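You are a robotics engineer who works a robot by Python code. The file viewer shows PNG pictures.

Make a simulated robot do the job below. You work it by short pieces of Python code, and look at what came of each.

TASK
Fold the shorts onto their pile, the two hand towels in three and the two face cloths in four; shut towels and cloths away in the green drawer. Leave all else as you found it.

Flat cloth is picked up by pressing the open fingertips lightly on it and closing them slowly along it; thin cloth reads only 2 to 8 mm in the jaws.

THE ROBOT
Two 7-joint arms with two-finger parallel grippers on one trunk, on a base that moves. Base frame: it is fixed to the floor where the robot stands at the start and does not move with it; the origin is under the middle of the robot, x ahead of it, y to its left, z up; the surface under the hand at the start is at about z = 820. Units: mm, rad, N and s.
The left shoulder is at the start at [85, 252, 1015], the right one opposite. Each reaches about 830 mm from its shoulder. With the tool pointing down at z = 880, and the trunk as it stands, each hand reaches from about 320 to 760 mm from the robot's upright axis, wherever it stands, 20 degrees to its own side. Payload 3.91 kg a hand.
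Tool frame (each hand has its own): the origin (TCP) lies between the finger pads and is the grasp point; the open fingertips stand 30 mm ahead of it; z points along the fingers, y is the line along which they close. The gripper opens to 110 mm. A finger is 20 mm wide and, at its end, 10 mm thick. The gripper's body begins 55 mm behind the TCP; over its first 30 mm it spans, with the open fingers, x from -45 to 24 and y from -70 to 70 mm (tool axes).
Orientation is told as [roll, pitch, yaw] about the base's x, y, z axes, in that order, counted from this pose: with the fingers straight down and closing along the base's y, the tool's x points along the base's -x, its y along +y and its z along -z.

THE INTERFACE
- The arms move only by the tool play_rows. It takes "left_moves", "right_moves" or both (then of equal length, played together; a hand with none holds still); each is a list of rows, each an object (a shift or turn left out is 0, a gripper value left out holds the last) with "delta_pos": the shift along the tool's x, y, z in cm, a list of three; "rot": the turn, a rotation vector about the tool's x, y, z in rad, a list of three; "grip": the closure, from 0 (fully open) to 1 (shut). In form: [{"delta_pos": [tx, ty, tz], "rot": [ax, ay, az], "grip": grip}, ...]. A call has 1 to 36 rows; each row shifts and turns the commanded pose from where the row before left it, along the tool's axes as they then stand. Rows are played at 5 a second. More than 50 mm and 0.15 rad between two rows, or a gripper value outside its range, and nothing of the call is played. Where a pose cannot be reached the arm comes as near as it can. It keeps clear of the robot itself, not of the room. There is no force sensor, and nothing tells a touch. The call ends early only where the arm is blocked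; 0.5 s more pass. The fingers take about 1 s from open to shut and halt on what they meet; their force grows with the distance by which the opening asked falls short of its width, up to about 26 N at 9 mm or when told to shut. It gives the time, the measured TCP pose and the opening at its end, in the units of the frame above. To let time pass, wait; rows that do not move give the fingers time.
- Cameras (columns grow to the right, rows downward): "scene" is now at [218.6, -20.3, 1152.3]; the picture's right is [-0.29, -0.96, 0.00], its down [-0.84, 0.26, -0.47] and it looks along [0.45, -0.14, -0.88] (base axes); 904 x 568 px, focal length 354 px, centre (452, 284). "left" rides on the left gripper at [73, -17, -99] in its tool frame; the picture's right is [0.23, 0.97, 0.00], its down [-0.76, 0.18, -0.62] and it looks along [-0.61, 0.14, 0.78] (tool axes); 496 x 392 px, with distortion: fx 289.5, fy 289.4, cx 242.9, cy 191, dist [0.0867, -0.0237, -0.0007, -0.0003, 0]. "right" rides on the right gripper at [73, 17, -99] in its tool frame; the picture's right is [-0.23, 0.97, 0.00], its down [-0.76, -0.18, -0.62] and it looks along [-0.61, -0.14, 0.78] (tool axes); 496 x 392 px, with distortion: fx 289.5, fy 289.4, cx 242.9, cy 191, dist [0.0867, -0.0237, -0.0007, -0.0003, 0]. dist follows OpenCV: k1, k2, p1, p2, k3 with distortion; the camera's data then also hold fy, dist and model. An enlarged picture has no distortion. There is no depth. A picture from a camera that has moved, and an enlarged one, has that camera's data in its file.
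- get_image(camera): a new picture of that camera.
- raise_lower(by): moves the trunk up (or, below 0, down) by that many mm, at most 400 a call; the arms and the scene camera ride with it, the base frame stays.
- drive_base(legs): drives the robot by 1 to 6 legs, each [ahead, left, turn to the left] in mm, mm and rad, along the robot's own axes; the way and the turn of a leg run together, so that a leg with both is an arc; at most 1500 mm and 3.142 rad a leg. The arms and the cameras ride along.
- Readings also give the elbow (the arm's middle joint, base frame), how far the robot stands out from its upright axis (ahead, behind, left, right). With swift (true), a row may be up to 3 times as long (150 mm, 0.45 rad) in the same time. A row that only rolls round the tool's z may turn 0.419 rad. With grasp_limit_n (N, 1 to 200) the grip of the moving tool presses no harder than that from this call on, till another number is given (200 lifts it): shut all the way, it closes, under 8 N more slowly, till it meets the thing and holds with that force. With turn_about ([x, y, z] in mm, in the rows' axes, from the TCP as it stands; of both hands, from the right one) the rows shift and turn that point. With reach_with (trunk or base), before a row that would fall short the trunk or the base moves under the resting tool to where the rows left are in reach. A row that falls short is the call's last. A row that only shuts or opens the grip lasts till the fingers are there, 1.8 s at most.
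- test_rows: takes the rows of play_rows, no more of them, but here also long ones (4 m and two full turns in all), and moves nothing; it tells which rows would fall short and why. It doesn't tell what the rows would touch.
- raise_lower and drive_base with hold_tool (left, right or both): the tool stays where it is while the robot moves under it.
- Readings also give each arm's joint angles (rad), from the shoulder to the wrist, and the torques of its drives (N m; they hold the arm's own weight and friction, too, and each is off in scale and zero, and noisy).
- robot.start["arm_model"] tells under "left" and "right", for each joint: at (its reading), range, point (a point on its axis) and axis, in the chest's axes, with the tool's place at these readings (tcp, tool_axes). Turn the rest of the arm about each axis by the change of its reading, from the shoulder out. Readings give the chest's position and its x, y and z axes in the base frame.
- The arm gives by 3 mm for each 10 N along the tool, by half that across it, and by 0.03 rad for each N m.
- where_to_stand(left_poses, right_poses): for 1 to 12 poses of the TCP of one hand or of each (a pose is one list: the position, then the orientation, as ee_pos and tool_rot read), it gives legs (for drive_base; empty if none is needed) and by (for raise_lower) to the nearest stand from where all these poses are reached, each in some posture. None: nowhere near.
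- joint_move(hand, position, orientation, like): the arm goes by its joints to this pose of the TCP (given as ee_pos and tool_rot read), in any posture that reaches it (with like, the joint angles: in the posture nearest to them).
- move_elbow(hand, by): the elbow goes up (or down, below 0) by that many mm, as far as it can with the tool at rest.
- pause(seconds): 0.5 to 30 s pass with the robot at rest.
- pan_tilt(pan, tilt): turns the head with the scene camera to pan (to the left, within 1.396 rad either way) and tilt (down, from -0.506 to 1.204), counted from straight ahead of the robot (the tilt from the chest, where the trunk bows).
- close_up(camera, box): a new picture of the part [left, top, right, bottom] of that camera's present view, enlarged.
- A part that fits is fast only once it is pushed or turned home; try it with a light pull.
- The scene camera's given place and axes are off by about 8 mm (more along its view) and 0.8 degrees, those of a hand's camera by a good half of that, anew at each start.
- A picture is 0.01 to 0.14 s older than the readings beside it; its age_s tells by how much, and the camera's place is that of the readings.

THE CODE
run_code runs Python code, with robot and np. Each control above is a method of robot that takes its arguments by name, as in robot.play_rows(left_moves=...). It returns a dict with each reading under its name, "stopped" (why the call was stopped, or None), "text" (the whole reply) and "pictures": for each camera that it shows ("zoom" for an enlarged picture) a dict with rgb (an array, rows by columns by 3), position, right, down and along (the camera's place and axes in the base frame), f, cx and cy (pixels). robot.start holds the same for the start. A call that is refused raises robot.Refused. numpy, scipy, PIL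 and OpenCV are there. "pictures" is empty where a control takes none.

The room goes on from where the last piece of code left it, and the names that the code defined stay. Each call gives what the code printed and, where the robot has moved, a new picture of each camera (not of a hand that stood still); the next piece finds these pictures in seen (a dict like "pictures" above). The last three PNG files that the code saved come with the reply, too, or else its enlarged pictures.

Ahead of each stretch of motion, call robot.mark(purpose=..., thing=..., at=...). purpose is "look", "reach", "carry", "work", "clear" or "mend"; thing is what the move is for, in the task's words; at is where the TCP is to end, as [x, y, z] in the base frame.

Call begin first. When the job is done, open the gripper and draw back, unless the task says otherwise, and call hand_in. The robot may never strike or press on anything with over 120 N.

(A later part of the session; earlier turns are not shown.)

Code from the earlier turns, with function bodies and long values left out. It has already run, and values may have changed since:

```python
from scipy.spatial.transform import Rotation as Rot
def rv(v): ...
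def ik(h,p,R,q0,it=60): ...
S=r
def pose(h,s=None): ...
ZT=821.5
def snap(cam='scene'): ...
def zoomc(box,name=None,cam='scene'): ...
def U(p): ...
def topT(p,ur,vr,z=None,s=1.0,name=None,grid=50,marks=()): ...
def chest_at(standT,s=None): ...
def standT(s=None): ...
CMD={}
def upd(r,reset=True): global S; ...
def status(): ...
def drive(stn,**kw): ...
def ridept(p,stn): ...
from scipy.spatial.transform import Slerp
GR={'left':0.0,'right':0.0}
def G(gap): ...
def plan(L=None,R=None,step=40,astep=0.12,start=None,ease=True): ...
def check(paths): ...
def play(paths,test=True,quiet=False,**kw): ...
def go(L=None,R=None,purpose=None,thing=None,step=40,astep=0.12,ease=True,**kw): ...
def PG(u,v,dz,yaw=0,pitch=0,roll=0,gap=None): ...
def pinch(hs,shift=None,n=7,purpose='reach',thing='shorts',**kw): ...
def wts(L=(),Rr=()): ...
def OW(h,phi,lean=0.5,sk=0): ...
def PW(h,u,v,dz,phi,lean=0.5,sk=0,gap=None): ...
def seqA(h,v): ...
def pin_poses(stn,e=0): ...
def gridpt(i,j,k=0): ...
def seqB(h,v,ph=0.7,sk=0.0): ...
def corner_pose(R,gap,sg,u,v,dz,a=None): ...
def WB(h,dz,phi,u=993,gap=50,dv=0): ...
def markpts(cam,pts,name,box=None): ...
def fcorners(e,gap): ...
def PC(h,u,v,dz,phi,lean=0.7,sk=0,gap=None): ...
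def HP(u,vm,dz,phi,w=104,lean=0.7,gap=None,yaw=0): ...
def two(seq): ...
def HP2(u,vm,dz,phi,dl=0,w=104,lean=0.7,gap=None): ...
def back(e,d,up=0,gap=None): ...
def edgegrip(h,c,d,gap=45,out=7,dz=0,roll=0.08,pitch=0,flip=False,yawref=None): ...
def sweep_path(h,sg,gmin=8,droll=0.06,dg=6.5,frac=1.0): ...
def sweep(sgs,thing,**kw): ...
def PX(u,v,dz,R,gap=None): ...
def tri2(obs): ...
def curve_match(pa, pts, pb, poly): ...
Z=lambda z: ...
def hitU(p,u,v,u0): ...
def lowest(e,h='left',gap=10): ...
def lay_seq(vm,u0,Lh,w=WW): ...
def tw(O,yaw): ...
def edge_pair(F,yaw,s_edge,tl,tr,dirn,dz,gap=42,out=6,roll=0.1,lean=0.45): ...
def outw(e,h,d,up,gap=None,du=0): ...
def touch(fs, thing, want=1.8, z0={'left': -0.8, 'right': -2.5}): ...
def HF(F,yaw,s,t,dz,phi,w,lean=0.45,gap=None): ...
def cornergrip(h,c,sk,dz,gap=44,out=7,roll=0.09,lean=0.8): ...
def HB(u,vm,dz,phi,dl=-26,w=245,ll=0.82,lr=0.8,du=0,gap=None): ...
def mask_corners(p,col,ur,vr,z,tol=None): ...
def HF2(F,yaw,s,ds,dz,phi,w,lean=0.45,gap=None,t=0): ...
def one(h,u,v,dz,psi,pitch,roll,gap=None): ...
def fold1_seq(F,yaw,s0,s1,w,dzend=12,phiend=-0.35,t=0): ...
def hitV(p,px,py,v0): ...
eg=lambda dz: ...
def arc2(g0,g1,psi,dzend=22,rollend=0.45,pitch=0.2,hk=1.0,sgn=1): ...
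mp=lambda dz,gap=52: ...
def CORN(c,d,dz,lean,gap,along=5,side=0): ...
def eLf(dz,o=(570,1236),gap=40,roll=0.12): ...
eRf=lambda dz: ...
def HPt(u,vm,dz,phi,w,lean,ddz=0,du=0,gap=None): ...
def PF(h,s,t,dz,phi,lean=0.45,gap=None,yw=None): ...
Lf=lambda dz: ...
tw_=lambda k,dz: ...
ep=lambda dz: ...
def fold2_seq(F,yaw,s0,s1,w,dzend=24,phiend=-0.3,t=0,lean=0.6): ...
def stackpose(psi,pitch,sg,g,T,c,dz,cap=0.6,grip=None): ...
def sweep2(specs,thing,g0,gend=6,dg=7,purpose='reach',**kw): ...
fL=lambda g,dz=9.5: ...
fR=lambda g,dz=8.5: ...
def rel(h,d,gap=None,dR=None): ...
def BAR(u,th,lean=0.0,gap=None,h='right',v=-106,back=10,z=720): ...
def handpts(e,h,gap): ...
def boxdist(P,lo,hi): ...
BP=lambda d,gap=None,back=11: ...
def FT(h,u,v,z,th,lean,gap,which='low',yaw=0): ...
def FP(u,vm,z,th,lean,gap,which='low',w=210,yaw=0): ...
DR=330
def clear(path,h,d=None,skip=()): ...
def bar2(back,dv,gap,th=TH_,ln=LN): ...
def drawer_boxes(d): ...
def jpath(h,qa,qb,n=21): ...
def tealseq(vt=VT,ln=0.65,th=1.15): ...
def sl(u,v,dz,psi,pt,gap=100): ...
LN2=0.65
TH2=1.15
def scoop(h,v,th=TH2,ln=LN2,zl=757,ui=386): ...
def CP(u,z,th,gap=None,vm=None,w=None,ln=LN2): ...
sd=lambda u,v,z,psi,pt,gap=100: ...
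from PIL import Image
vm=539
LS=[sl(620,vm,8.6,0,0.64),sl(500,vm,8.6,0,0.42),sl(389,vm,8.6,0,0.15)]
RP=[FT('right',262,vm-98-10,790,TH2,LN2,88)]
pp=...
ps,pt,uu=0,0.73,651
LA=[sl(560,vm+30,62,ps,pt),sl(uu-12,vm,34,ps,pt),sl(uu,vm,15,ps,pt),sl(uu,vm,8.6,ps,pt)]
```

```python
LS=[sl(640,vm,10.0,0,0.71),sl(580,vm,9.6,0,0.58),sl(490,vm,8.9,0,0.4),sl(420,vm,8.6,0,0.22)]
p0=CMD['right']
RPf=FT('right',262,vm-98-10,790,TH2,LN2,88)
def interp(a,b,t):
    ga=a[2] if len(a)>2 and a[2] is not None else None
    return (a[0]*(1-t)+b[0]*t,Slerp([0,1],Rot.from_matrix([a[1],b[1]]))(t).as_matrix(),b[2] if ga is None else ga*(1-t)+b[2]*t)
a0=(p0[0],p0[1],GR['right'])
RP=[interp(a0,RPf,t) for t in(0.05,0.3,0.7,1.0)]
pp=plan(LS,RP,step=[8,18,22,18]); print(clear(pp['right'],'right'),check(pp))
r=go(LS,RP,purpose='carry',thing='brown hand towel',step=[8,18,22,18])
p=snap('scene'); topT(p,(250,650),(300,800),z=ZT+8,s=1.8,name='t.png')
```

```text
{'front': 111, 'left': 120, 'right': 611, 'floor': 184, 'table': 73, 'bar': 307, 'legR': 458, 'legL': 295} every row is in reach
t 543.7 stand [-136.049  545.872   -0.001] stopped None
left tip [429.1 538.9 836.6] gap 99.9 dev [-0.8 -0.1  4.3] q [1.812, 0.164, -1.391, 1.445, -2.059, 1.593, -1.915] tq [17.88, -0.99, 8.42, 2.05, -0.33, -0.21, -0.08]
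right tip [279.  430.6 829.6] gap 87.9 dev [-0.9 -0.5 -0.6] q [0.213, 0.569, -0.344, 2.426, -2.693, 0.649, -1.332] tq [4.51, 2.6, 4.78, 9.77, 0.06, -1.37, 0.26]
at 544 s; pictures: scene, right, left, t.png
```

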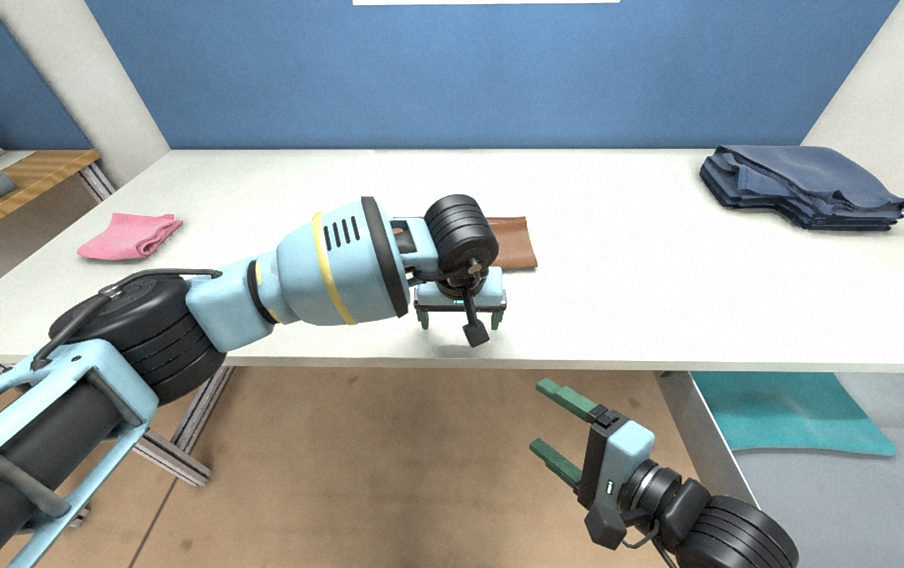

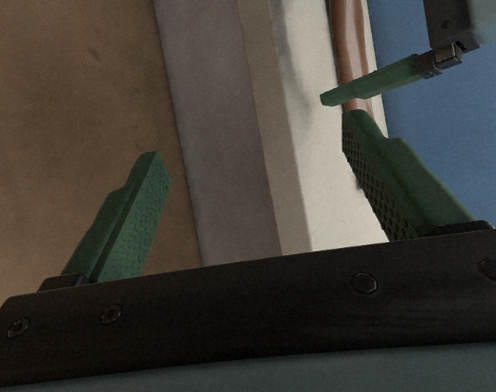

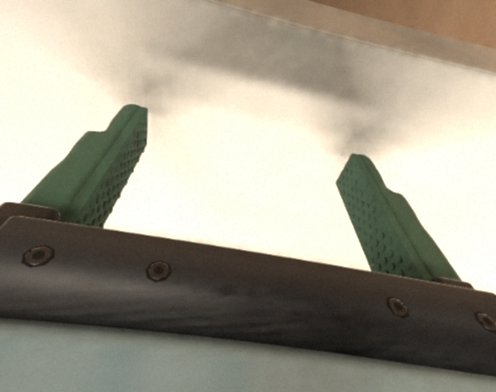

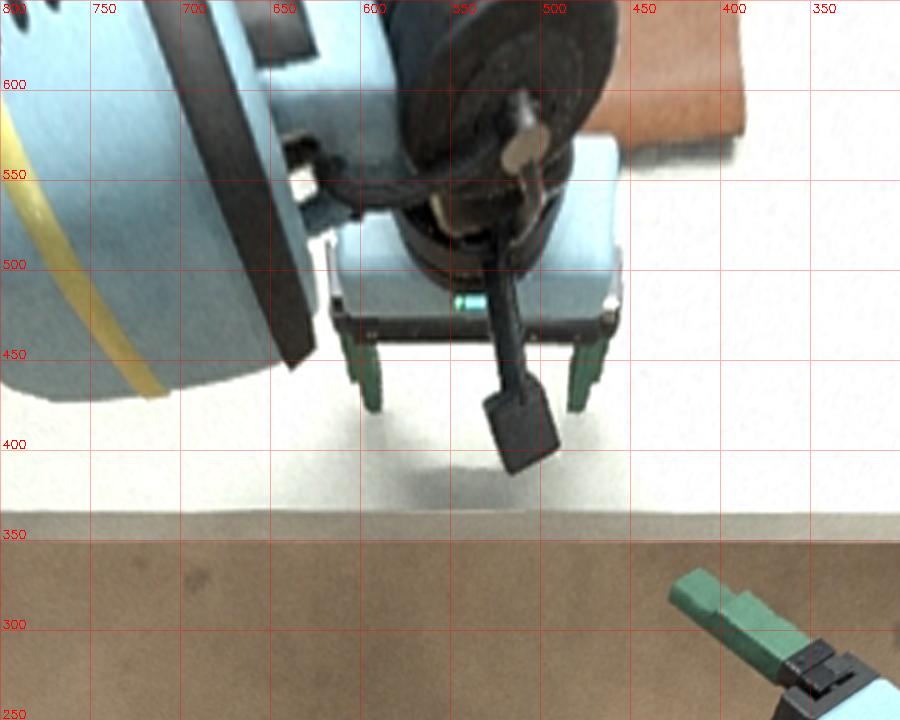

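```python
print(r['text'][:1500])
z=zoomc((370,180,560,300),'z.png')
zr=zoomc((280,0,440,130),'zr.png','right')
```

```text
time: 543.7
left_ee_pos: [389.9, 562.9, 865.9]
left_tool_rot: [-0.002, -0.224, 0.059]
left_finger_gap: 99.9
left_joint angles: [1.812, 0.164, -1.391, 1.445, -2.059, 1.593, -1.915]
left_joint torques: [17.88, -0.99, 8.42, 2.05, -0.33, -0.21, -0.08]
left_elbow: [204.1, 833.0, 1029.0]
right_ee_pos: [232.5, 426.8, 839.3]
right_tool_rot: [1.232, 0.251, -0.901]
right_finger_gap: 87.9
right_joint angles: [0.213, 0.569, -0.344, 2.426, -2.693, 0.649, -1.332]
right_joint torques: [4.51, 2.6, 4.78, 9.77, 0.06, -1.37, 0.26]
right_elbow: [-128.0, 110.0, 828.9]
left joints allow a turn about the tool's z of: [1.047, -5.411]
right joints allow a turn about the tool's z of: [1.745, -1.92]
trunk travel left (down, up): [-375.0, 140.0]
robot x, y, heading: [-168.0, 536.9, 0.058]
stands out: [590.0, 300.0, 340.0, 500.0]
chest position: [-117.9, 534.6, 1120.4]
chest axes: [[0.8733, 0.0565, -0.4839], [-0.0645, 0.9979, 0.0001], [0.4829, 0.0312, 0.8751]]
head pan, tilt: [0.0, 0.798]
at 544 s; pictures: z.png, zr.png
```

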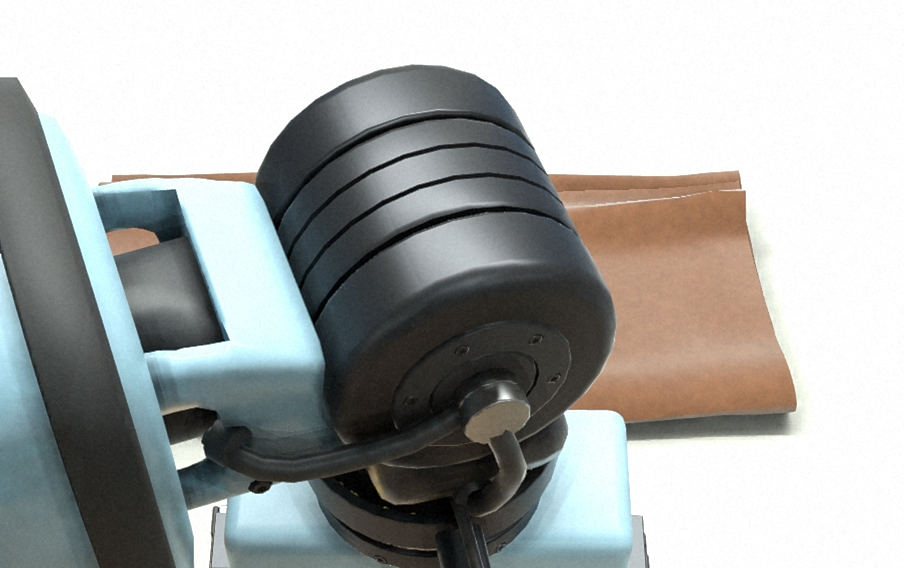

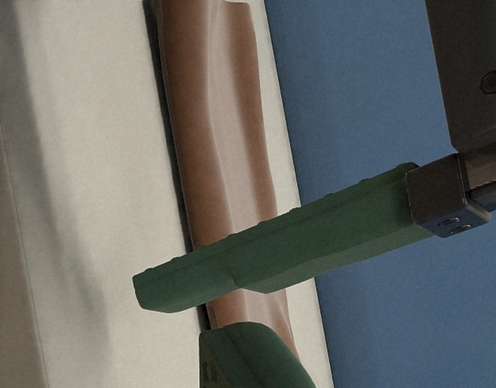

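```python
def armpath(h,path,stn=None,q0=None):
    c,Rc=chest_at(standT() if stn is None else stn); q=np.array(S[h+'_joint angles'] if q0 is None else q0); out=[]
    for e in path:
        q,err,Pp=ik(h,Rc.T@(e[0]-c),Rc.T@e[1],q)
        out.append((q.copy(),err,np.array([U(c+Rc@x) for x in Pp])))
    return out
def armclear(h,path,stn=None,q0=None,d=None):
    B=drawer_boxes(DR if d is None else d); res={}
    for q,err,Pp in armpath(h,path,stn,q0):
        P=np.vstack([np.linspace(Pp[1],Pp[3],15),np.linspace(Pp[3],Pp[5],15)])
        for k,b in B.items(): res[k]=min(res.get(k,999),round(boxdist(P,*b)))
    return res
CMD['left']=pose('left')
o=armpath('right',[pose('right')]); print(np.round(o[0][2]))
Rs=scoop('right',vm-98); fin=FT('right',358,vm-98,821,TH2,LN2,9)
pp=plan(None,Rs+[fin]); print(armclear('right',pp['right'][:1]),armclear('right',pp['right']))
for ps,pt,uu in((0,0.73,651),(0,0.8,648),(-0.2,0.78,648),(-0.3,0.78,648),(-0.3,0.85,648)):
    LA=[sl(560,vm+30,62,ps,pt),sl(uu-12,vm,34,ps,pt),sl(uu,vm,15,ps,pt),sl(uu,vm,8.6,ps,pt)]
    o=armpath('left',plan(LA)['left']); print(ps,pt,np.round(o[-1][0],2),round(o[-1][1],1),round(handpts(LA[-1],'left',100)[-44:-36,2].min()-ZT))
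```

```text
[[ -68.  359. 1111.]
 [ -67.  289. 1111.]
 [ -91.  235. 1030.]
 [-121.  117.  829.]
 [ -34.  172.  834.]
 [ 119.  297.  900.]
 [ 159.  330.  883.]]
{'front': 83, 'left': 102, 'right': 522, 'floor': 179, 'table': 243, 'bar': 192, 'legR': 343, 'legL': 195} {'front': 43, 'left': 53, 'right': 511, 'floor': 140, 'table': 134, 'bar': 170, 'legR': 334, 'legL': 168}
0 0.73 [ 1.87 -0.32 -1.4   0.19 -2.3   0.81 -2.42] 1.7 37
0 0.8 [ 1.84 -0.16 -1.47  0.54 -2.45  0.88 -2.17] 0.1 27
-0.2 0.78 [ 1.83 -0.07 -1.42  0.64 -2.33  0.81 -2.43] 0.0 30
-0.3 0.78 [ 1.82 -0.04 -1.4   0.66 -2.25  0.77 -2.58] 0.0 30
-0.3 0.85 [ 1.8   0.01 -1.44  0.76 -2.36  0.73 -2.45] 0.0 20
at 544 s; pictures: none, as the robot has not moved
```

```python
for v2 in(539,580,610,640):
    Rs=scoop('right',v2-98); fin=FT('right',358,v2-98,821,TH2,LN2,9)
    pp=plan(None,[FT('right',262,v2-108,790,TH2,LN2,88)]+Rs+[fin]); o=armpath('right',pp['right'])
    print(v2,armclear('right',pp['right']),check(pp)[:200])
    k=int(np.argmin([x[2][5][2] for x in o])); print(np.round(o[k][2][[3,5]]),np.round(o[k][0],2))
```

```text
539 {'front': 44, 'left': 54, 'right': 511, 'floor': 141, 'table': 139, 'bar': 170, 'legR': 334, 'legL': 168} every row is in reach
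[[-12. 138. 817.]
 [240. 308. 874.]] [ 0.6   0.51 -0.47  2.03 -2.54  0.6  -1.4 ]
580 {'front': 37, 'left': 60, 'right': 543, 'floor': 130, 'table': 136, 'bar': 200, 'legR': 362, 'legL': 199} every row is in reach
[[ -5. 180. 801.]
 [243. 349. 874.]] [ 0.62  0.38 -0.5   2.01 -2.65  0.66 -1.4 ]
610 {'front': 75, 'left': 100, 'right': 545, 'floor': 142, 'table': 134, 'bar': 209, 'legR': 363, 'legL': 211} every row is in reach
[[-14. 235. 785.]
 [244. 379. 874.]] [ 0.58  0.2  -0.44  1.98 -2.68  0.74 -1.53]
640 {'front': 99, 'left': 121, 'right': 548, 'floor': 188, 'table': 144, 'bar': 210, 'legR': 366, 'legL': 213} every row is in reach
[[-88. 303. 777.]
 [185. 409. 874.]] [ 0.36 -0.01 -0.39  2.12 -2.77  0.81 -1.73]
at 544 s; pictures: scene
```

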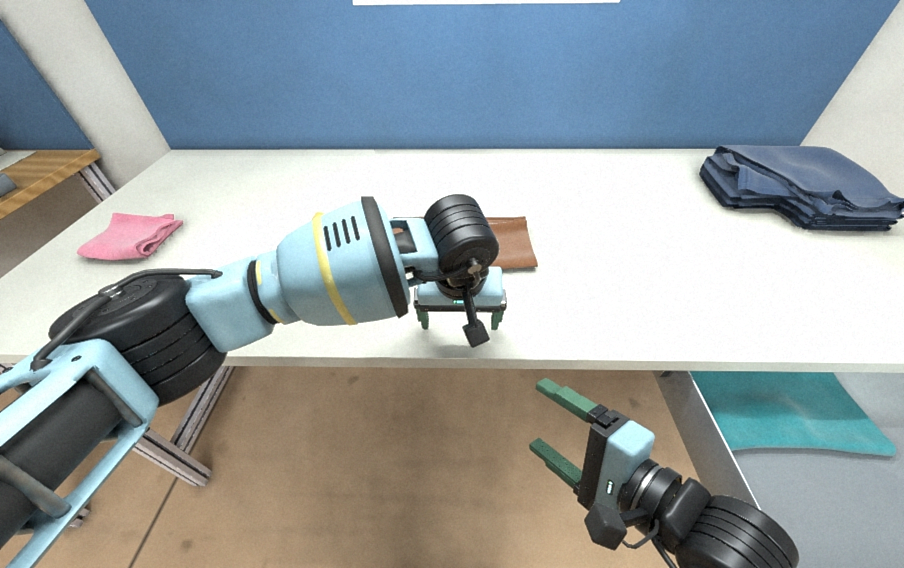

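```python
CMD['left']=pose('left')
ps,pt,uu=0,0.8,647
LA=[sl(470,vm,45,0,0.4),sl(570,vm,55,ps,0.66),sl(uu-8,vm,34,ps,pt-0.01),sl(uu,vm,15,ps,pt),sl(uu,vm,8.4,ps,pt)]
r=go(LA,None,purpose='mend',thing='brown hand towel',step=[40,45,35,14,5])
print([np.round(U(c),1) for c in fcorners(pose('left'),100)])
z=zoomc((370,180,560,300),'z.png')
```

```text
t 546.1 stand [-136.049  545.872   -0.001] stopped None
left tip [654.6 539.  838. ] gap 99.9 dev [ 0.6 -0.1  0.9] q [1.85, -0.161, -1.51, 0.541, -2.417, 0.878, -2.162] tq [19.04, -1.17, 3.58, 1.56, -0.34, -0.36, -0.06]
right tip [279.  430.9 830. ] gap 87.9 dev [-0.9 -0.2 -0.3] q [0.215, 0.569, -0.344, 2.426, -2.693, 0.651, -1.33] tq [2.97, 2.94, 5.14, 9.82, 0.15, -1.37, 0.14]
[array([661.5, 488.9, 844.9]), array([647.5, 489. , 830.6]), array([661.7, 588.9, 845.4]), array([647.7, 589. , 831.1])]
at 546 s; pictures: scene, left, z.png
```

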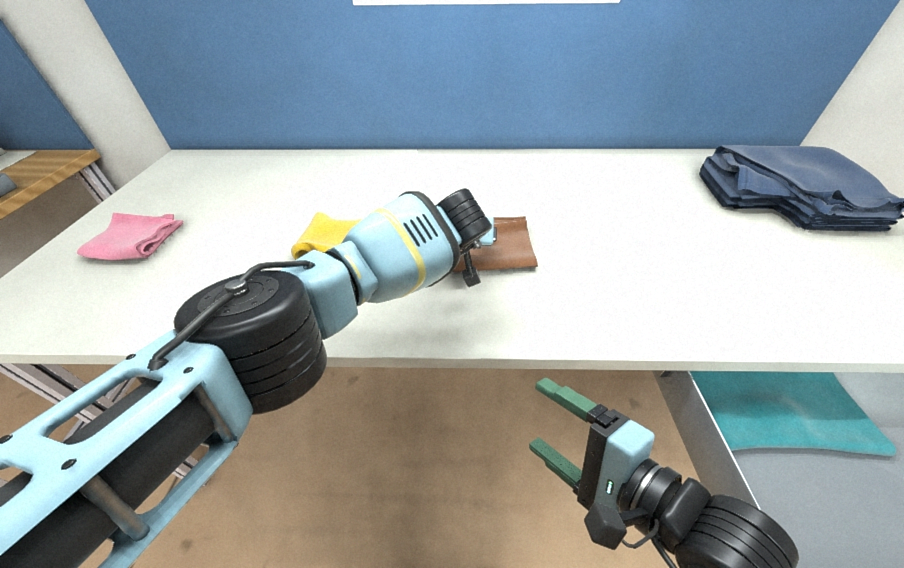

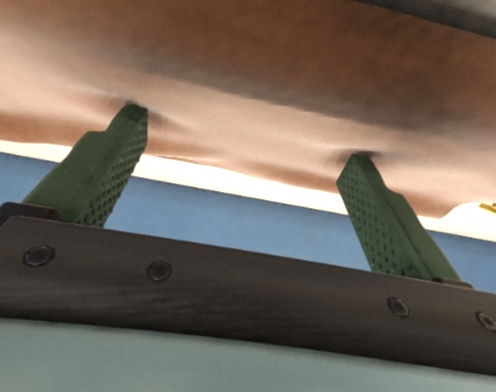

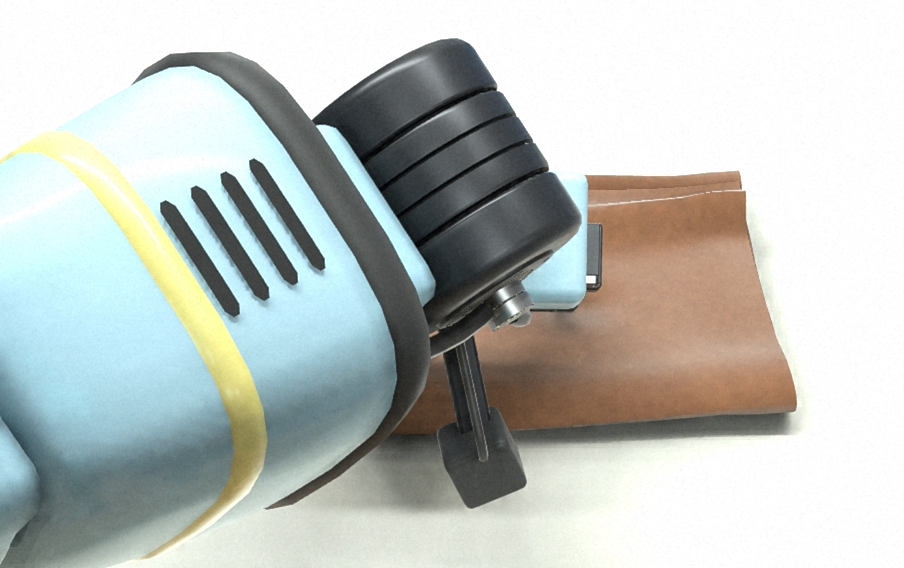

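```python
LS=[sl(646,vm,7.2,0,0.8),sl(635,vm,7.2,0,0.78),sl(595,vm,7.4,0,0.68)]
r=go(LS,None,purpose='carry',thing='brown hand towel',step=[3,8,12])
print([np.round(U(c),1) for c in fcorners(pose('left'),100)])
z=zoomc((370,180,560,300),'z.png')
```

```text
t 547.6 stand [-136.049  545.872   -0.001] stopped None
left tip [603.4 538.9 837.2] gap 99.9 dev [ 0.5 -0.1  1.9] q [1.841, -0.003, -1.477, 0.92, -2.407, 1.117, -2.066] tq [17.95, -0.75, 5.88, 2.03, -0.04, -0.02, -0.11]
right tip [279.  430.8 830.1] gap 87.9 dev [-0.9 -0.3 -0.2] q [0.215, 0.569, -0.344, 2.428, -2.693, 0.653, -1.33] tq [3.86, 3.44, 5.25, 9.98, 0.13, -1.35, 0.18]
[array([611.2, 488.9, 843.5]), array([595.7, 488.9, 830.9]), array([611.1, 588.9, 843.5]), array([595.6, 588.9, 830.9])]
at 548 s; pictures: scene, left, z.png
```

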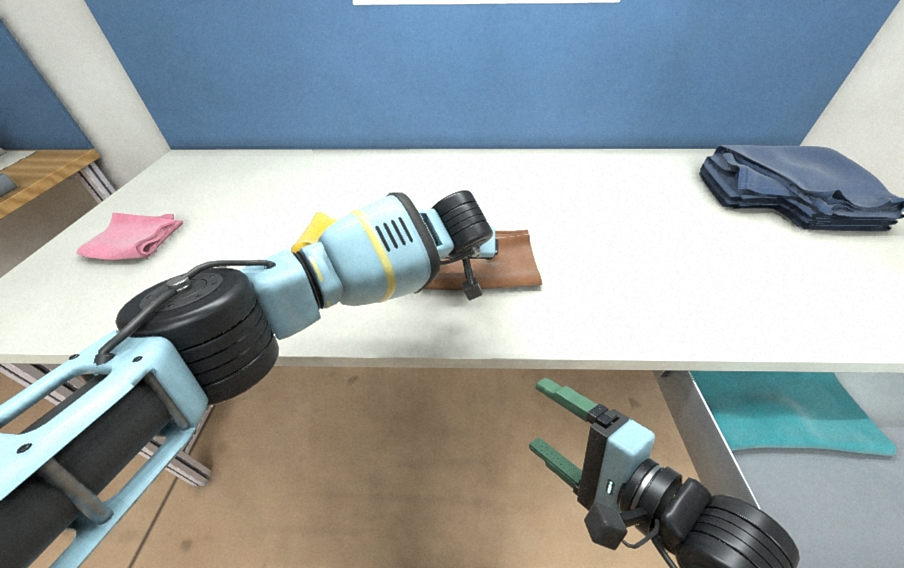

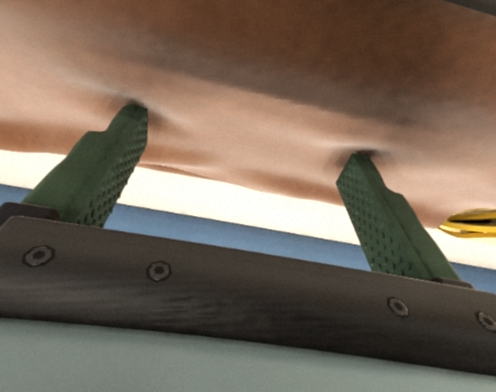

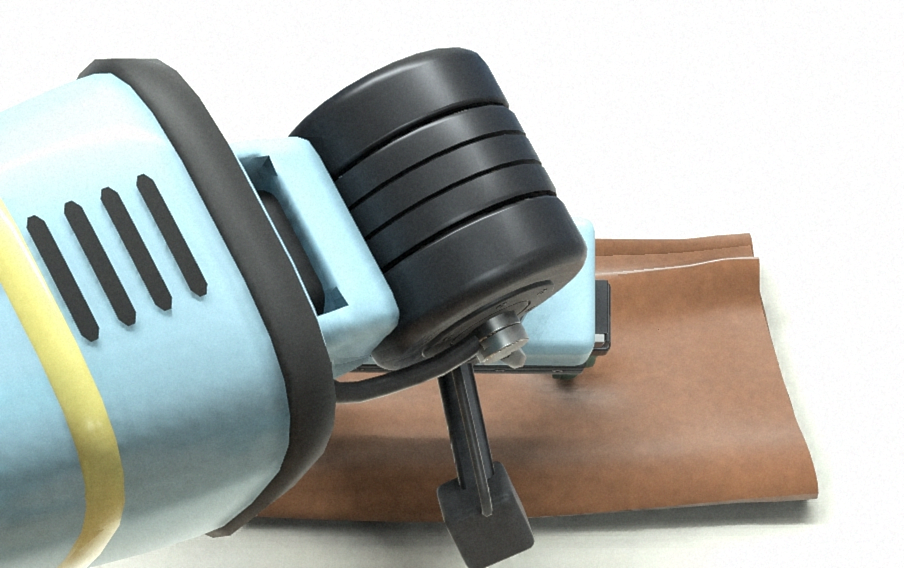

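```python
LS=[sl(500,vm,7.8,0,0.44),sl(420,vm,8.0,0,0.23),sl(389,vm,8.1,0,0.15)]
r=go(LS,None,purpose='carry',thing='brown hand towel',step=[20,20,12])
print([np.round(U(c),1) for c in fcorners(pose('left'),100)])
z=zoomc((350,270,620,440),'z.png')
p=snap('scene'); topT(p,(250,550),(330,750),z=ZT+8,s=2,name='t.png')
```

```text
t 550.2 stand [-136.049  545.872   -0.001] stopped None
left tip [400.1 539.  832.7] gap 99.9 dev [1.2 0.  1.5] q [1.791, 0.176, -1.374, 1.506, -2.011, 1.646, -1.88] tq [15.82, -0.34, 6.89, 2.14, 0.09, 0.01, -0.09]
right tip [279.1 430.8 830. ] gap 87.9 dev [-0.8 -0.3 -0.3] q [0.215, 0.569, -0.344, 2.428, -2.693, 0.653, -1.33] tq [3.56, 2.35, 5.44, 9.27, 0.07, -1.4, 0.18]
[array([409.9, 489. , 834.2]), array([390.1, 489. , 831.1]), array([410.2, 589. , 834.2]), array([390.4, 589. , 831.1])]
at 551 s; pictures: scene, left, z.png, t.png
```

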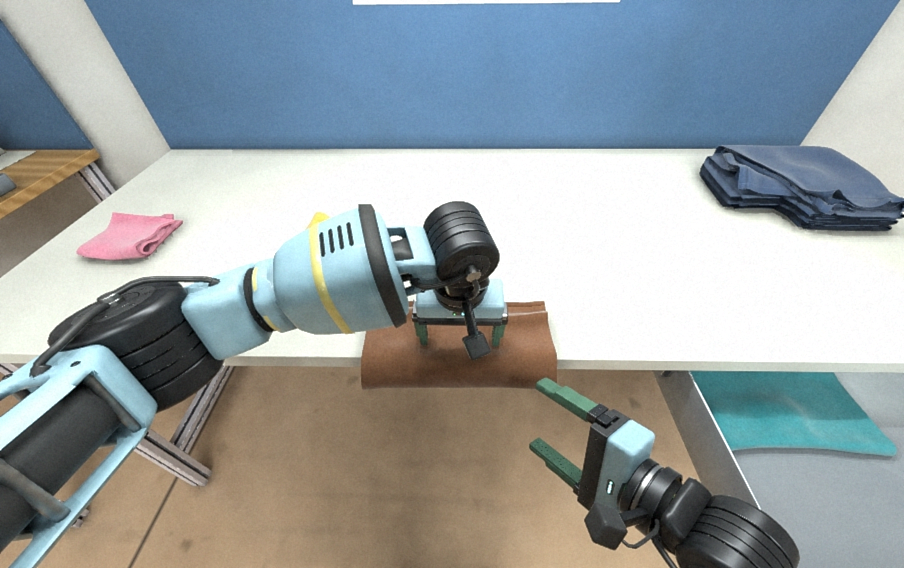

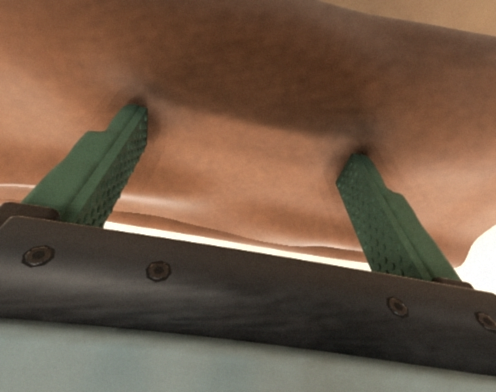

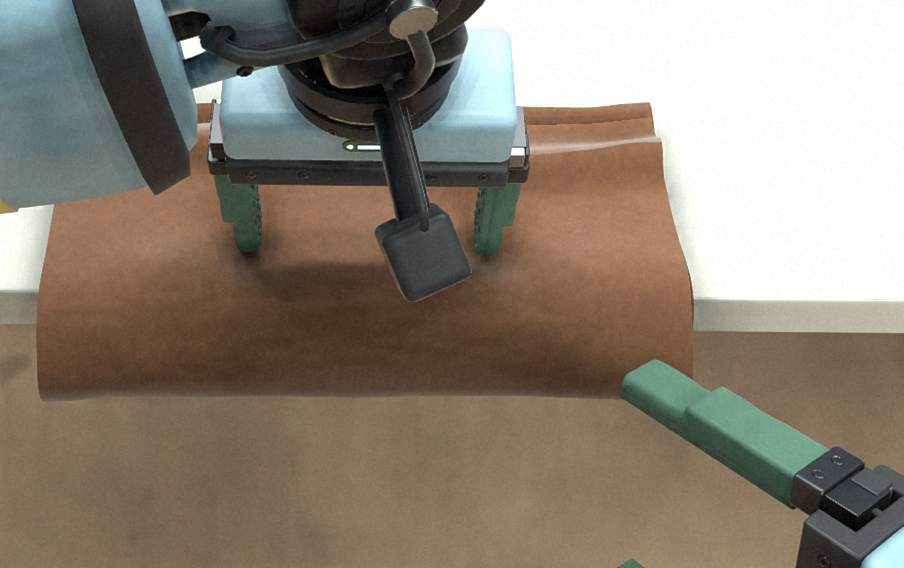

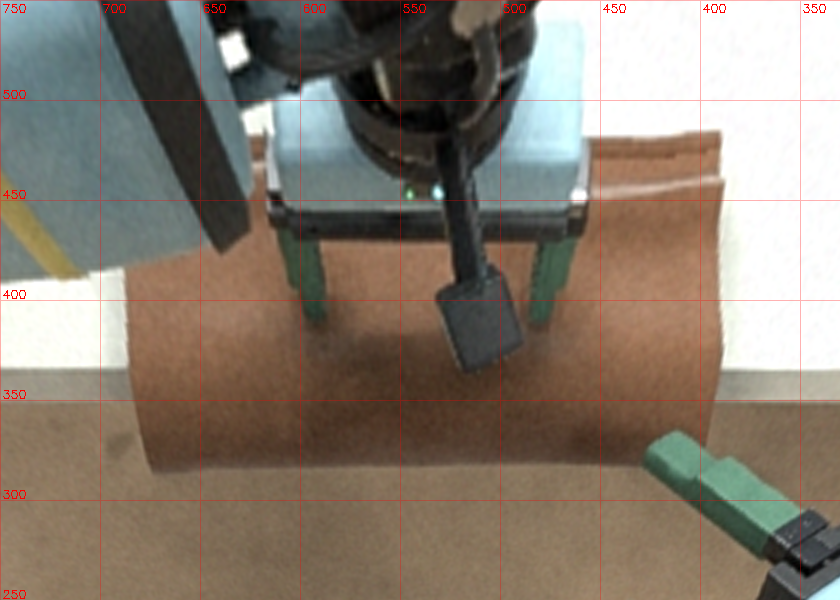

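```python
robot.mark(purpose='reach',thing='brown hand towel',at=[float(a) for a in CMD['right'][0]])
cl=CMD['left']; cr=CMD['right']
r=robot.move_elbow(hand='right',by=110); upd(r,reset=False); status(); print(U(r['right_elbow']))
Rs=scoop('right',vm-98); fin=FT('right',358,vm-98,821,TH2,LN2,9)
pp=plan(None,Rs+[fin]); print(armclear('right',pp['right']),check(pp))
p=snap('scene'); q=snap('right'); Image.fromarray(q['rgb']).save('b.png')
```

```text
t 551.8 stand [-136.049  545.872   -0.001] stopped None
left tip [400.1 539.1 832.4] gap 99.9 dev [1.2 0.1 1.3] q [1.792, 0.176, -1.372, 1.506, -2.009, 1.648, -1.88] tq [16.3, -0.08, 7.62, 2.67, 0.05, 0.05, -0.01]
right tip [279.5 430.6 830.1] gap 87.9 dev [-0.5 -0.5 -0.2] q [0.264, 0.661, -0.415, 2.431, -2.8, 0.616, -1.161] tq [3.8, 3.62, 5.47, 10.9, 0.14, -1.52, 0.22]
[-104.79    93.141  841.1  ]
{'front': 53, 'left': 61, 'right': 486, 'floor': 150, 'table': 134, 'bar': 157, 'legR': 314, 'legL': 156} every row is in reach
at 552 s; pictures: scene, b.png
```

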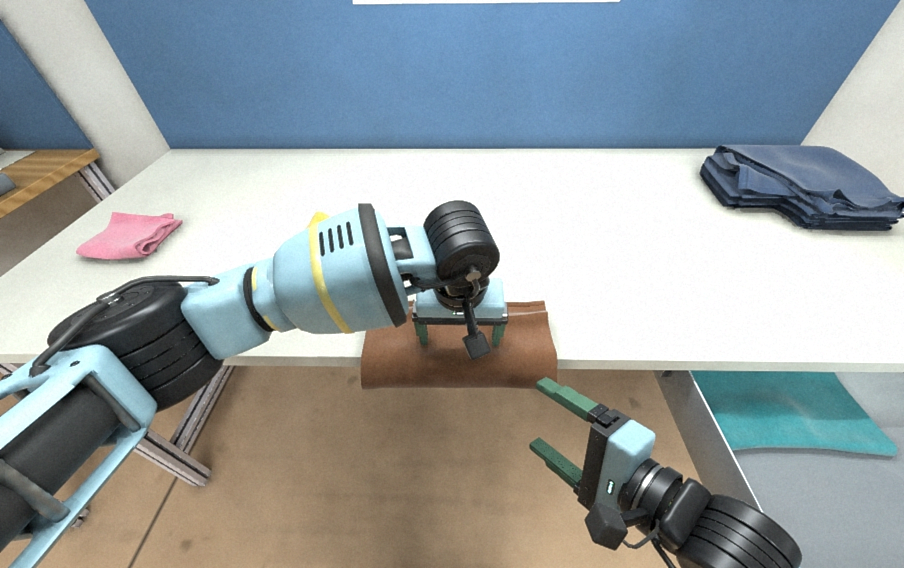

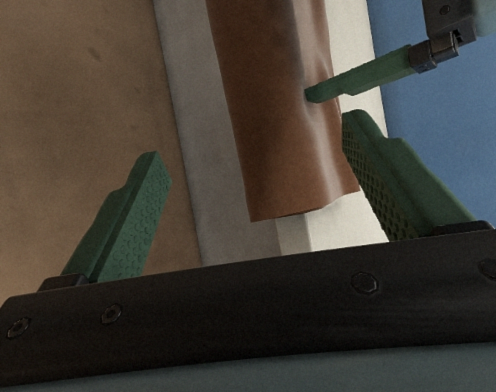

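```python
def armpath(h,path,stn=None,q0=None,dz=0):
    c,Rc=chest_at(standT() if stn is None else stn); c=c+[0,0,dz]; q=np.array(S[h+'_joint angles'] if q0 is None else q0); out=[]
    for e in path:
        q,err,Pp=ik(h,Rc.T@(e[0]-c),Rc.T@e[1],q)
        out.append((q.copy(),err,np.array([U(c+Rc@x) for x in Pp])))
    return out
def armclear(h,path,stn=None,q0=None,d=None,dz=0):
    B=drawer_boxes(DR if d is None else d); res={}; em=0
    for q,err,Pp in armpath(h,path,stn,q0,dz):
        P=np.vstack([np.linspace(Pp[1],Pp[3],15),np.linspace(Pp[3],Pp[5],15)]); em=max(em,err)
        for k in('front','left','right','table'): res[k]=min(res.get(k,999),round(boxdist(P,*B[k])))
    res['err']=round(em,1); return res
pr=[cr]+pp['right']
for stn,dz in(((-136,546,0),0),((-136,546,0),80),((-160,546,0),0),((-160,600,0),0),((-160,640,0),0),((-200,600,0),0),((-200,640,0),0)):
    print(stn,dz,armclear('right',pr,stn,dz=dz),armclear('left',[cl],stn,dz=dz)['err'])
X=tri2([(p,555,388),(q,251,221)]); print(X)
```

```text
(-136, 546, 0) 0 {'front': 53, 'left': 61, 'right': 486, 'table': 134, 'err': np.float64(0.1)} 0.0
(-136, 546, 0) 80 {'front': 107, 'left': 115, 'right': 506, 'table': 134, 'err': np.float64(0.1)} 0.2
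(-160, 546, 0) 0 {'front': 57, 'left': 64, 'right': 489, 'table': 134, 'err': np.float64(0.1)} 0.0
(-160, 600, 0) 0 {'front': 84, 'left': 92, 'right': 498, 'table': 134, 'err': np.float64(0.2)} 0.2
(-160, 640, 0) 0 {'front': 108, 'left': 116, 'right': 512, 'table': 134, 'err': np.float64(0.1)} 0.0
(-200, 600, 0) 0 {'front': 87, 'left': 96, 'right': 507, 'table': 134, 'err': np.float64(0.1)} 0.0
(-200, 640, 0) 0 {'front': 108, 'left': 119, 'right': 521, 'table': 135, 'err': np.float64(0.3)} 0.0
(array([344. , 386.4, 782.3]), [array([ 0.7, -0.2]), array([-0.7, -1.3])])
at 552 s; pictures: none, as the robot has not moved
```

```python
robot.mark(purpose='reach',thing='brown hand towel',at=[float(a) for a in cr[0]])
r=robot.raise_lower(by=80,hold_tool='both'); upd(r,reset=False); status(); print(U(r['right_elbow']),U(r['left_elbow']),r['chest position'],r['trunk travel left (down, up)'])
pp=plan(None,Rs+[fin]); print(armclear('right',pp['right']),check(pp))
```

```text
t 553.9 stand [-136.049  545.872   -0.001] stopped None
left tip [399.7 539.  832.1] gap 99.9 dev [1. 0. 1.] q [1.548, 0.127, -1.485, 1.292, -2.066, 1.449, -1.977] tq [15.87, -1.05, 5.88, 2.68, -0.06, -0.14, -0.05]
right tip [278.8 430.8 829.2] gap 87.9 dev [-1.  -0.3 -0.8] q [0.152, 0.639, -0.529, 2.128, -2.787, 0.358, -1.229] tq [5.65, 3.78, 6.52, 9.97, 0.02, -1.25, 0.28]
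[-117.877  102.229  921.9  ] [ 217.997  807.551 1079.8  ] [-143.3, 533.0, 1204.8] [-455.0, 60.0]
{'front': 111, 'left': 122, 'right': 511, 'table': 134, 'err': np.float64(0.1)} every row is in reach
at 554 s; pictures: scene
```

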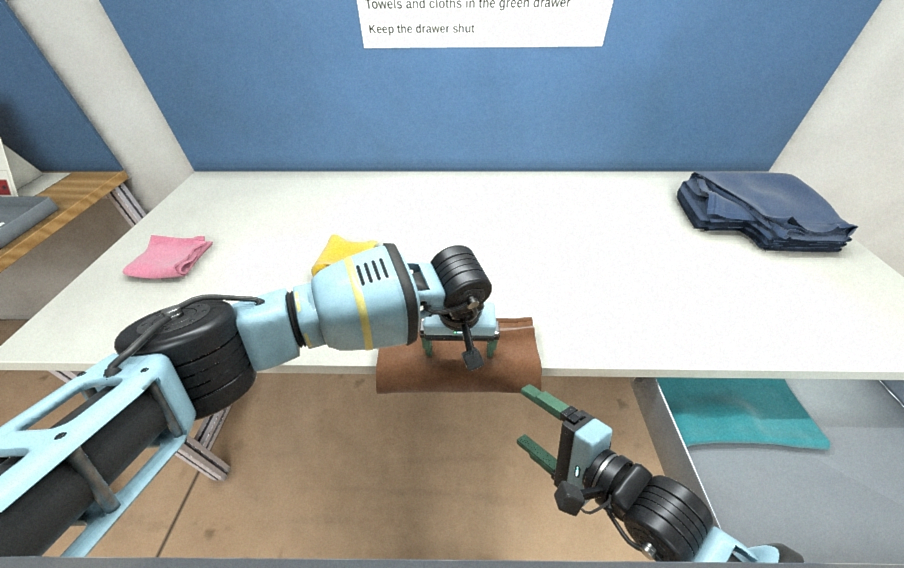

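```python
r=go(None,Rs[:2],purpose='reach',thing='brown hand towel',step=[25,18]); print(U(r['right_elbow']))
z=zoomc((440,300,640,450),'z.png')
```

```text
t 556.0 stand [-136.049  545.872   -0.001] stopped None
left tip [399.8 539.1 832.4] gap 99.9 dev [1.  0.  1.3] q [1.55, 0.129, -1.484, 1.293, -2.066, 1.449, -1.976] tq [16.58, -1.06, 6.73, 2.21, -0.1, -0.13, -0.05]
right tip [406.3 441.2 802.8] gap 100.5 dev [-0.1  0.1  0.1] q [0.543, 0.525, -0.658, 1.698, -2.409, 0.298, -1.515] tq [11.94, 2.67, 7.13, 9.09, 0.27, -1.36, 0.18]
[ -8.792 137.758 910.8  ]
at 556 s; pictures: scene, right, z.png
```

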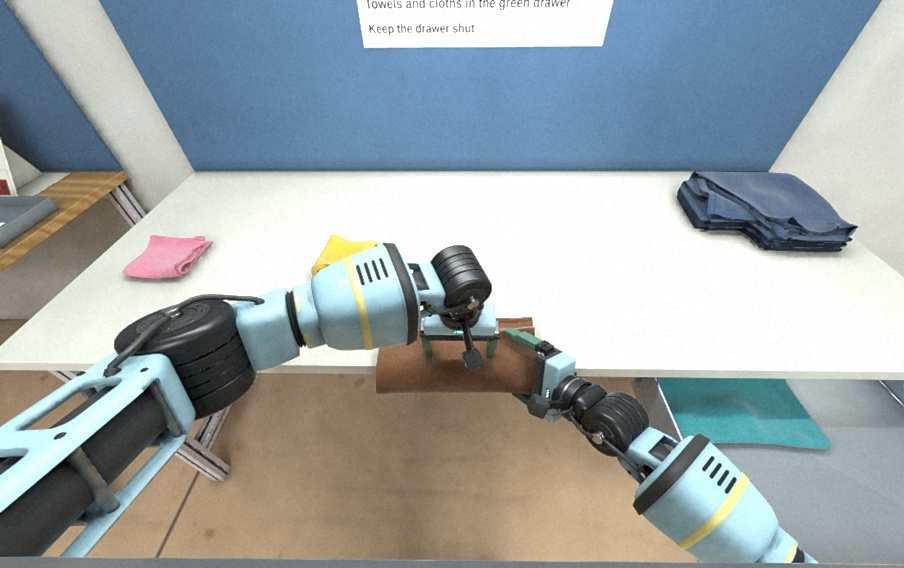

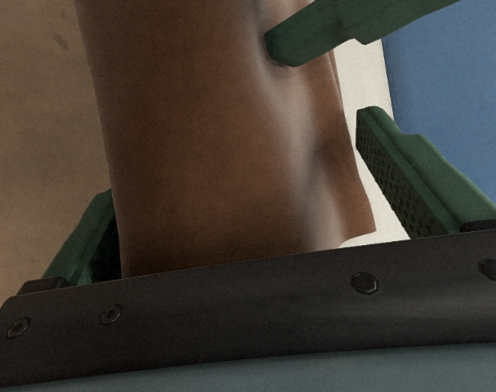

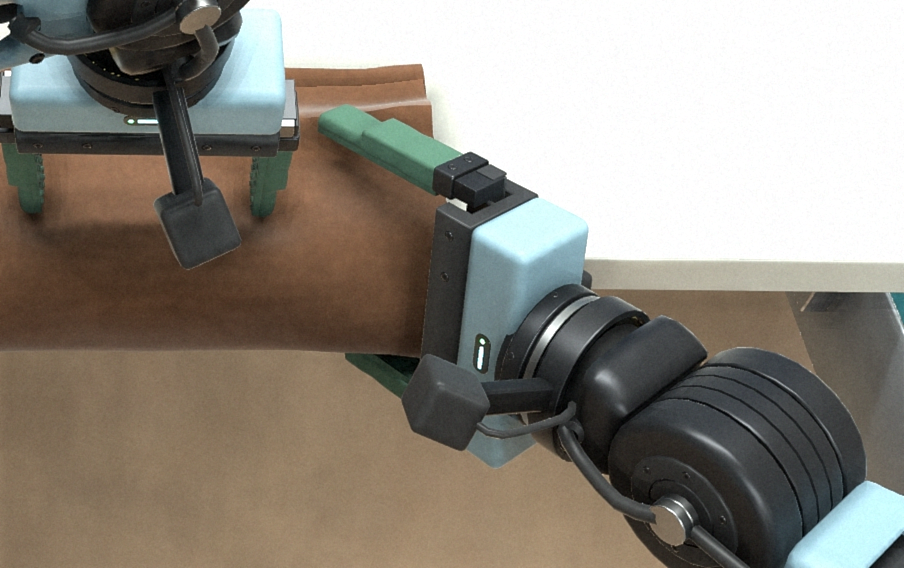

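```python
fin=(fin[0],fin[1],1.0)
r=go(None,Rs[2:]+[fin,fin],purpose='reach',thing='brown hand towel',step=[9,12,12,10,6,6],grasp_limit_n=15)
z=zoomc((360,300,640,450),'z.png')
```

```text
t 560.7 stand [-136.049  545.872   -0.001] stopped None
left tip [399.9 539.1 832.5] gap 99.9 dev [1.1 0.  1.4] q [1.55, 0.129, -1.484, 1.293, -2.066, 1.449, -1.976] tq [16.29, -1.34, 6.64, 3.07, -0.14, -0.12, -0.06]
right tip [359.6 441.2 825.4] gap 12.9 dev [-0.2  0.2  0.2] q [0.374, 0.525, -0.543, 1.909, -2.534, 0.398, -1.463] tq [8.99, 2.96, 7.22, 9.17, 0.18, -1.42, 0.21]
at 561 s; pictures: scene, right, z.png
```

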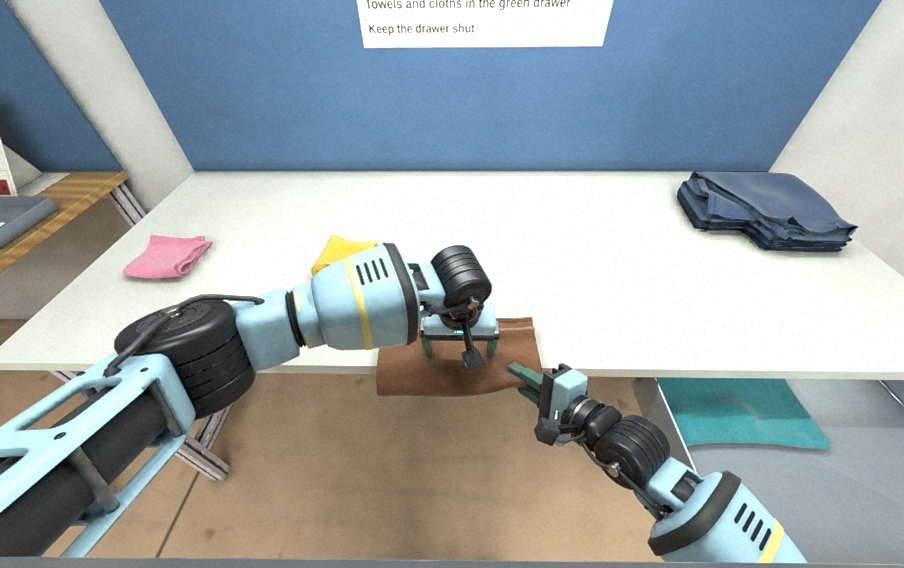

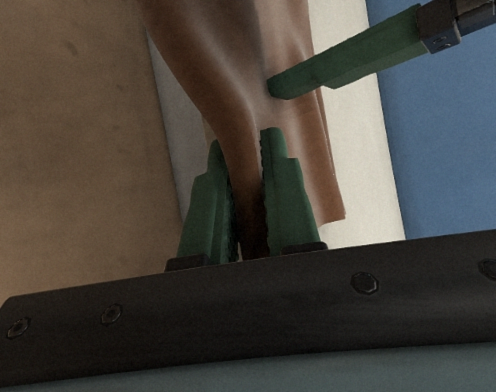

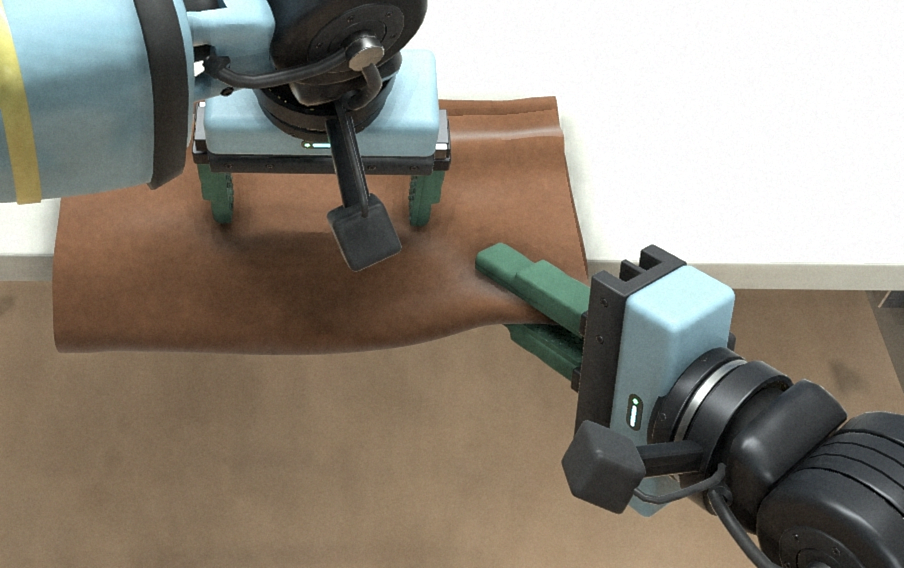

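```python
vl=vm+98
pre=[sl(389,vm+8,42,0.05,0.15),PX(345,vm+84,85,rv([0,0,-0.75])@OW('left',0.45,0.3),100),FT('left',285,vm+129,835,1.0,LN2,100),FT('left',280,vm+109,775,TH2,LN2,100)]
Ls=scoop('left',vl)
pp=plan(pre+Ls[:2],None,step=[20,35,35,30,22,18]); print(clear(pp['left'],'left')['table'],check(pp),armclear('left',pp['left']))
# distance between hands
HR=handpts(CMD['right'],'right',12)
print(min(np.linalg.norm(handpts(e,'left',100)[:,None]-HR[None],axis=2).min() for e in pp['left']))
r=go(pre+Ls[:2],None,purpose='reach',thing='brown hand towel',step=[20,35,35,30,22,18])
z=zoomc((300,290,620,460),'z.png')
```

```text
3 every row is in reach {'front': 542, 'left': 468, 'right': 949, 'table': 132, 'err': np.float64(0.2)}
41.92154903082352
t 566.1 stand [-136.049  545.872   -0.001] stopped None
left tip [406.9 637.6 803.5] gap 99.9 dev [0.6 0.7 0.9] q [0.569, 0.522, -0.686, 1.688, -2.416, 0.3, -1.496] tq [9.82, 2.66, 4.97, 7.22, 0.03, -1.2, -0.11]
right tip [359.8 441.2 825.8] gap 12.6 dev [-0.1  0.2  0.5] q [0.374, 0.525, -0.541, 1.909, -2.534, 0.398, -1.463] tq [8.42, 2.85, 6.47, 8.75, 0.3, -1.38, 0.16]
at 566 s; pictures: scene, left, z.png
```

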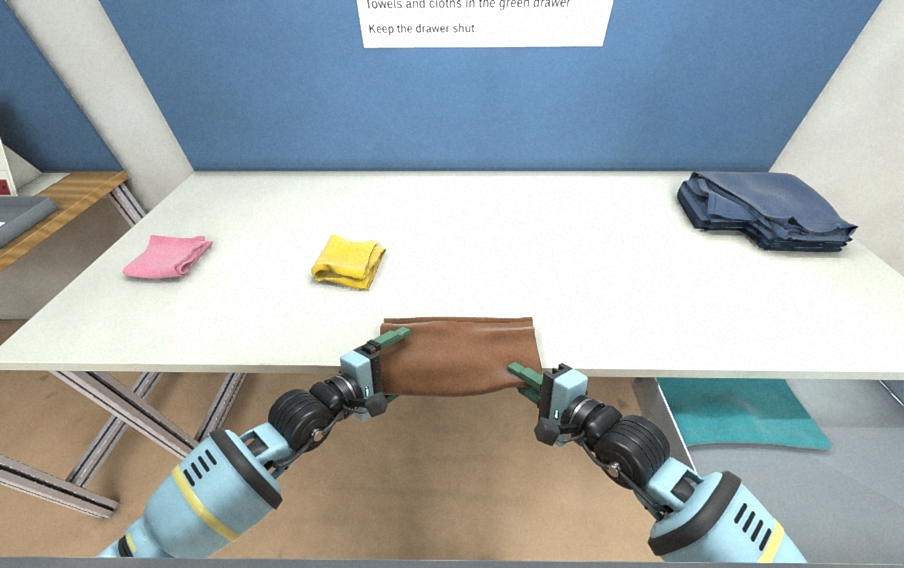

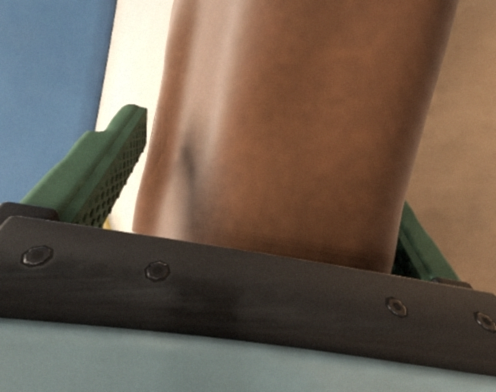

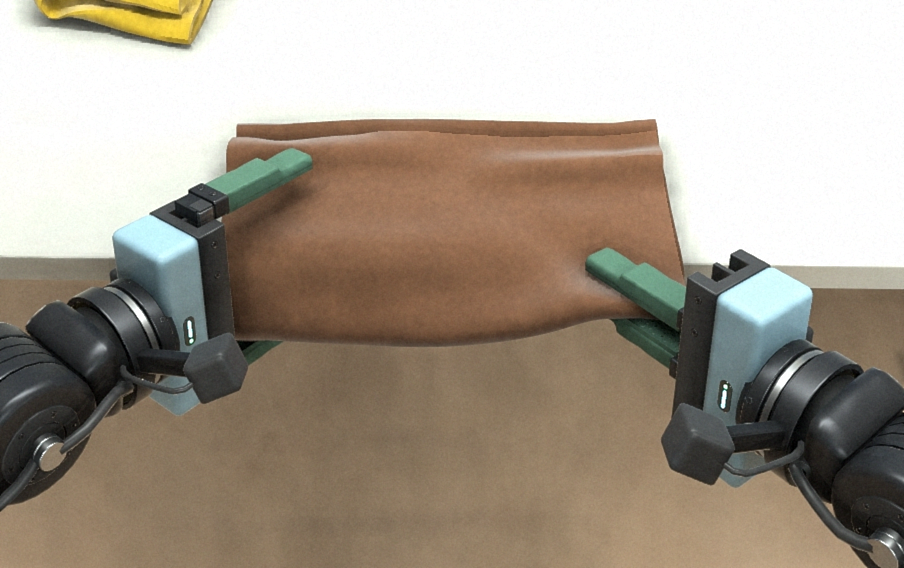

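```python
finl=FT('left',358,vl,821,TH2,LN2,10); finl=(finl[0],finl[1],1.0)
r=go(Ls[2:]+[finl,finl],None,purpose='reach',thing='brown hand towel',step=[9,12,12,10,6,6],grasp_limit_n=15)
z=zoomc((300,290,620,460),'z.png')
zr=zoomc((150,80,370,270),'zr.png','right')
zl=zoomc((130,80,350,270),'zl.png','left')
```

```text
t 570.5 stand [-136.049  545.872   -0.001] stopped None
left tip [360.1 636.7 827. ] gap 8.4 dev [ 0.2 -0.2  1.4] q [0.4, 0.524, -0.569, 1.902, -2.543, 0.405, -1.445] tq [6.84, 4.03, 3.65, 6.72, -0.03, -0.84, -0.09]
right tip [359.6 441.2 825.3] gap 12.6 dev [-0.3  0.2  0.1] q [0.374, 0.525, -0.543, 1.909, -2.534, 0.396, -1.463] tq [8.52, 2.84, 6.86, 9.23, 0.08, -1.16, 0.12]
at 571 s; pictures: scene, left, z.png, zr.png, zl.png
```

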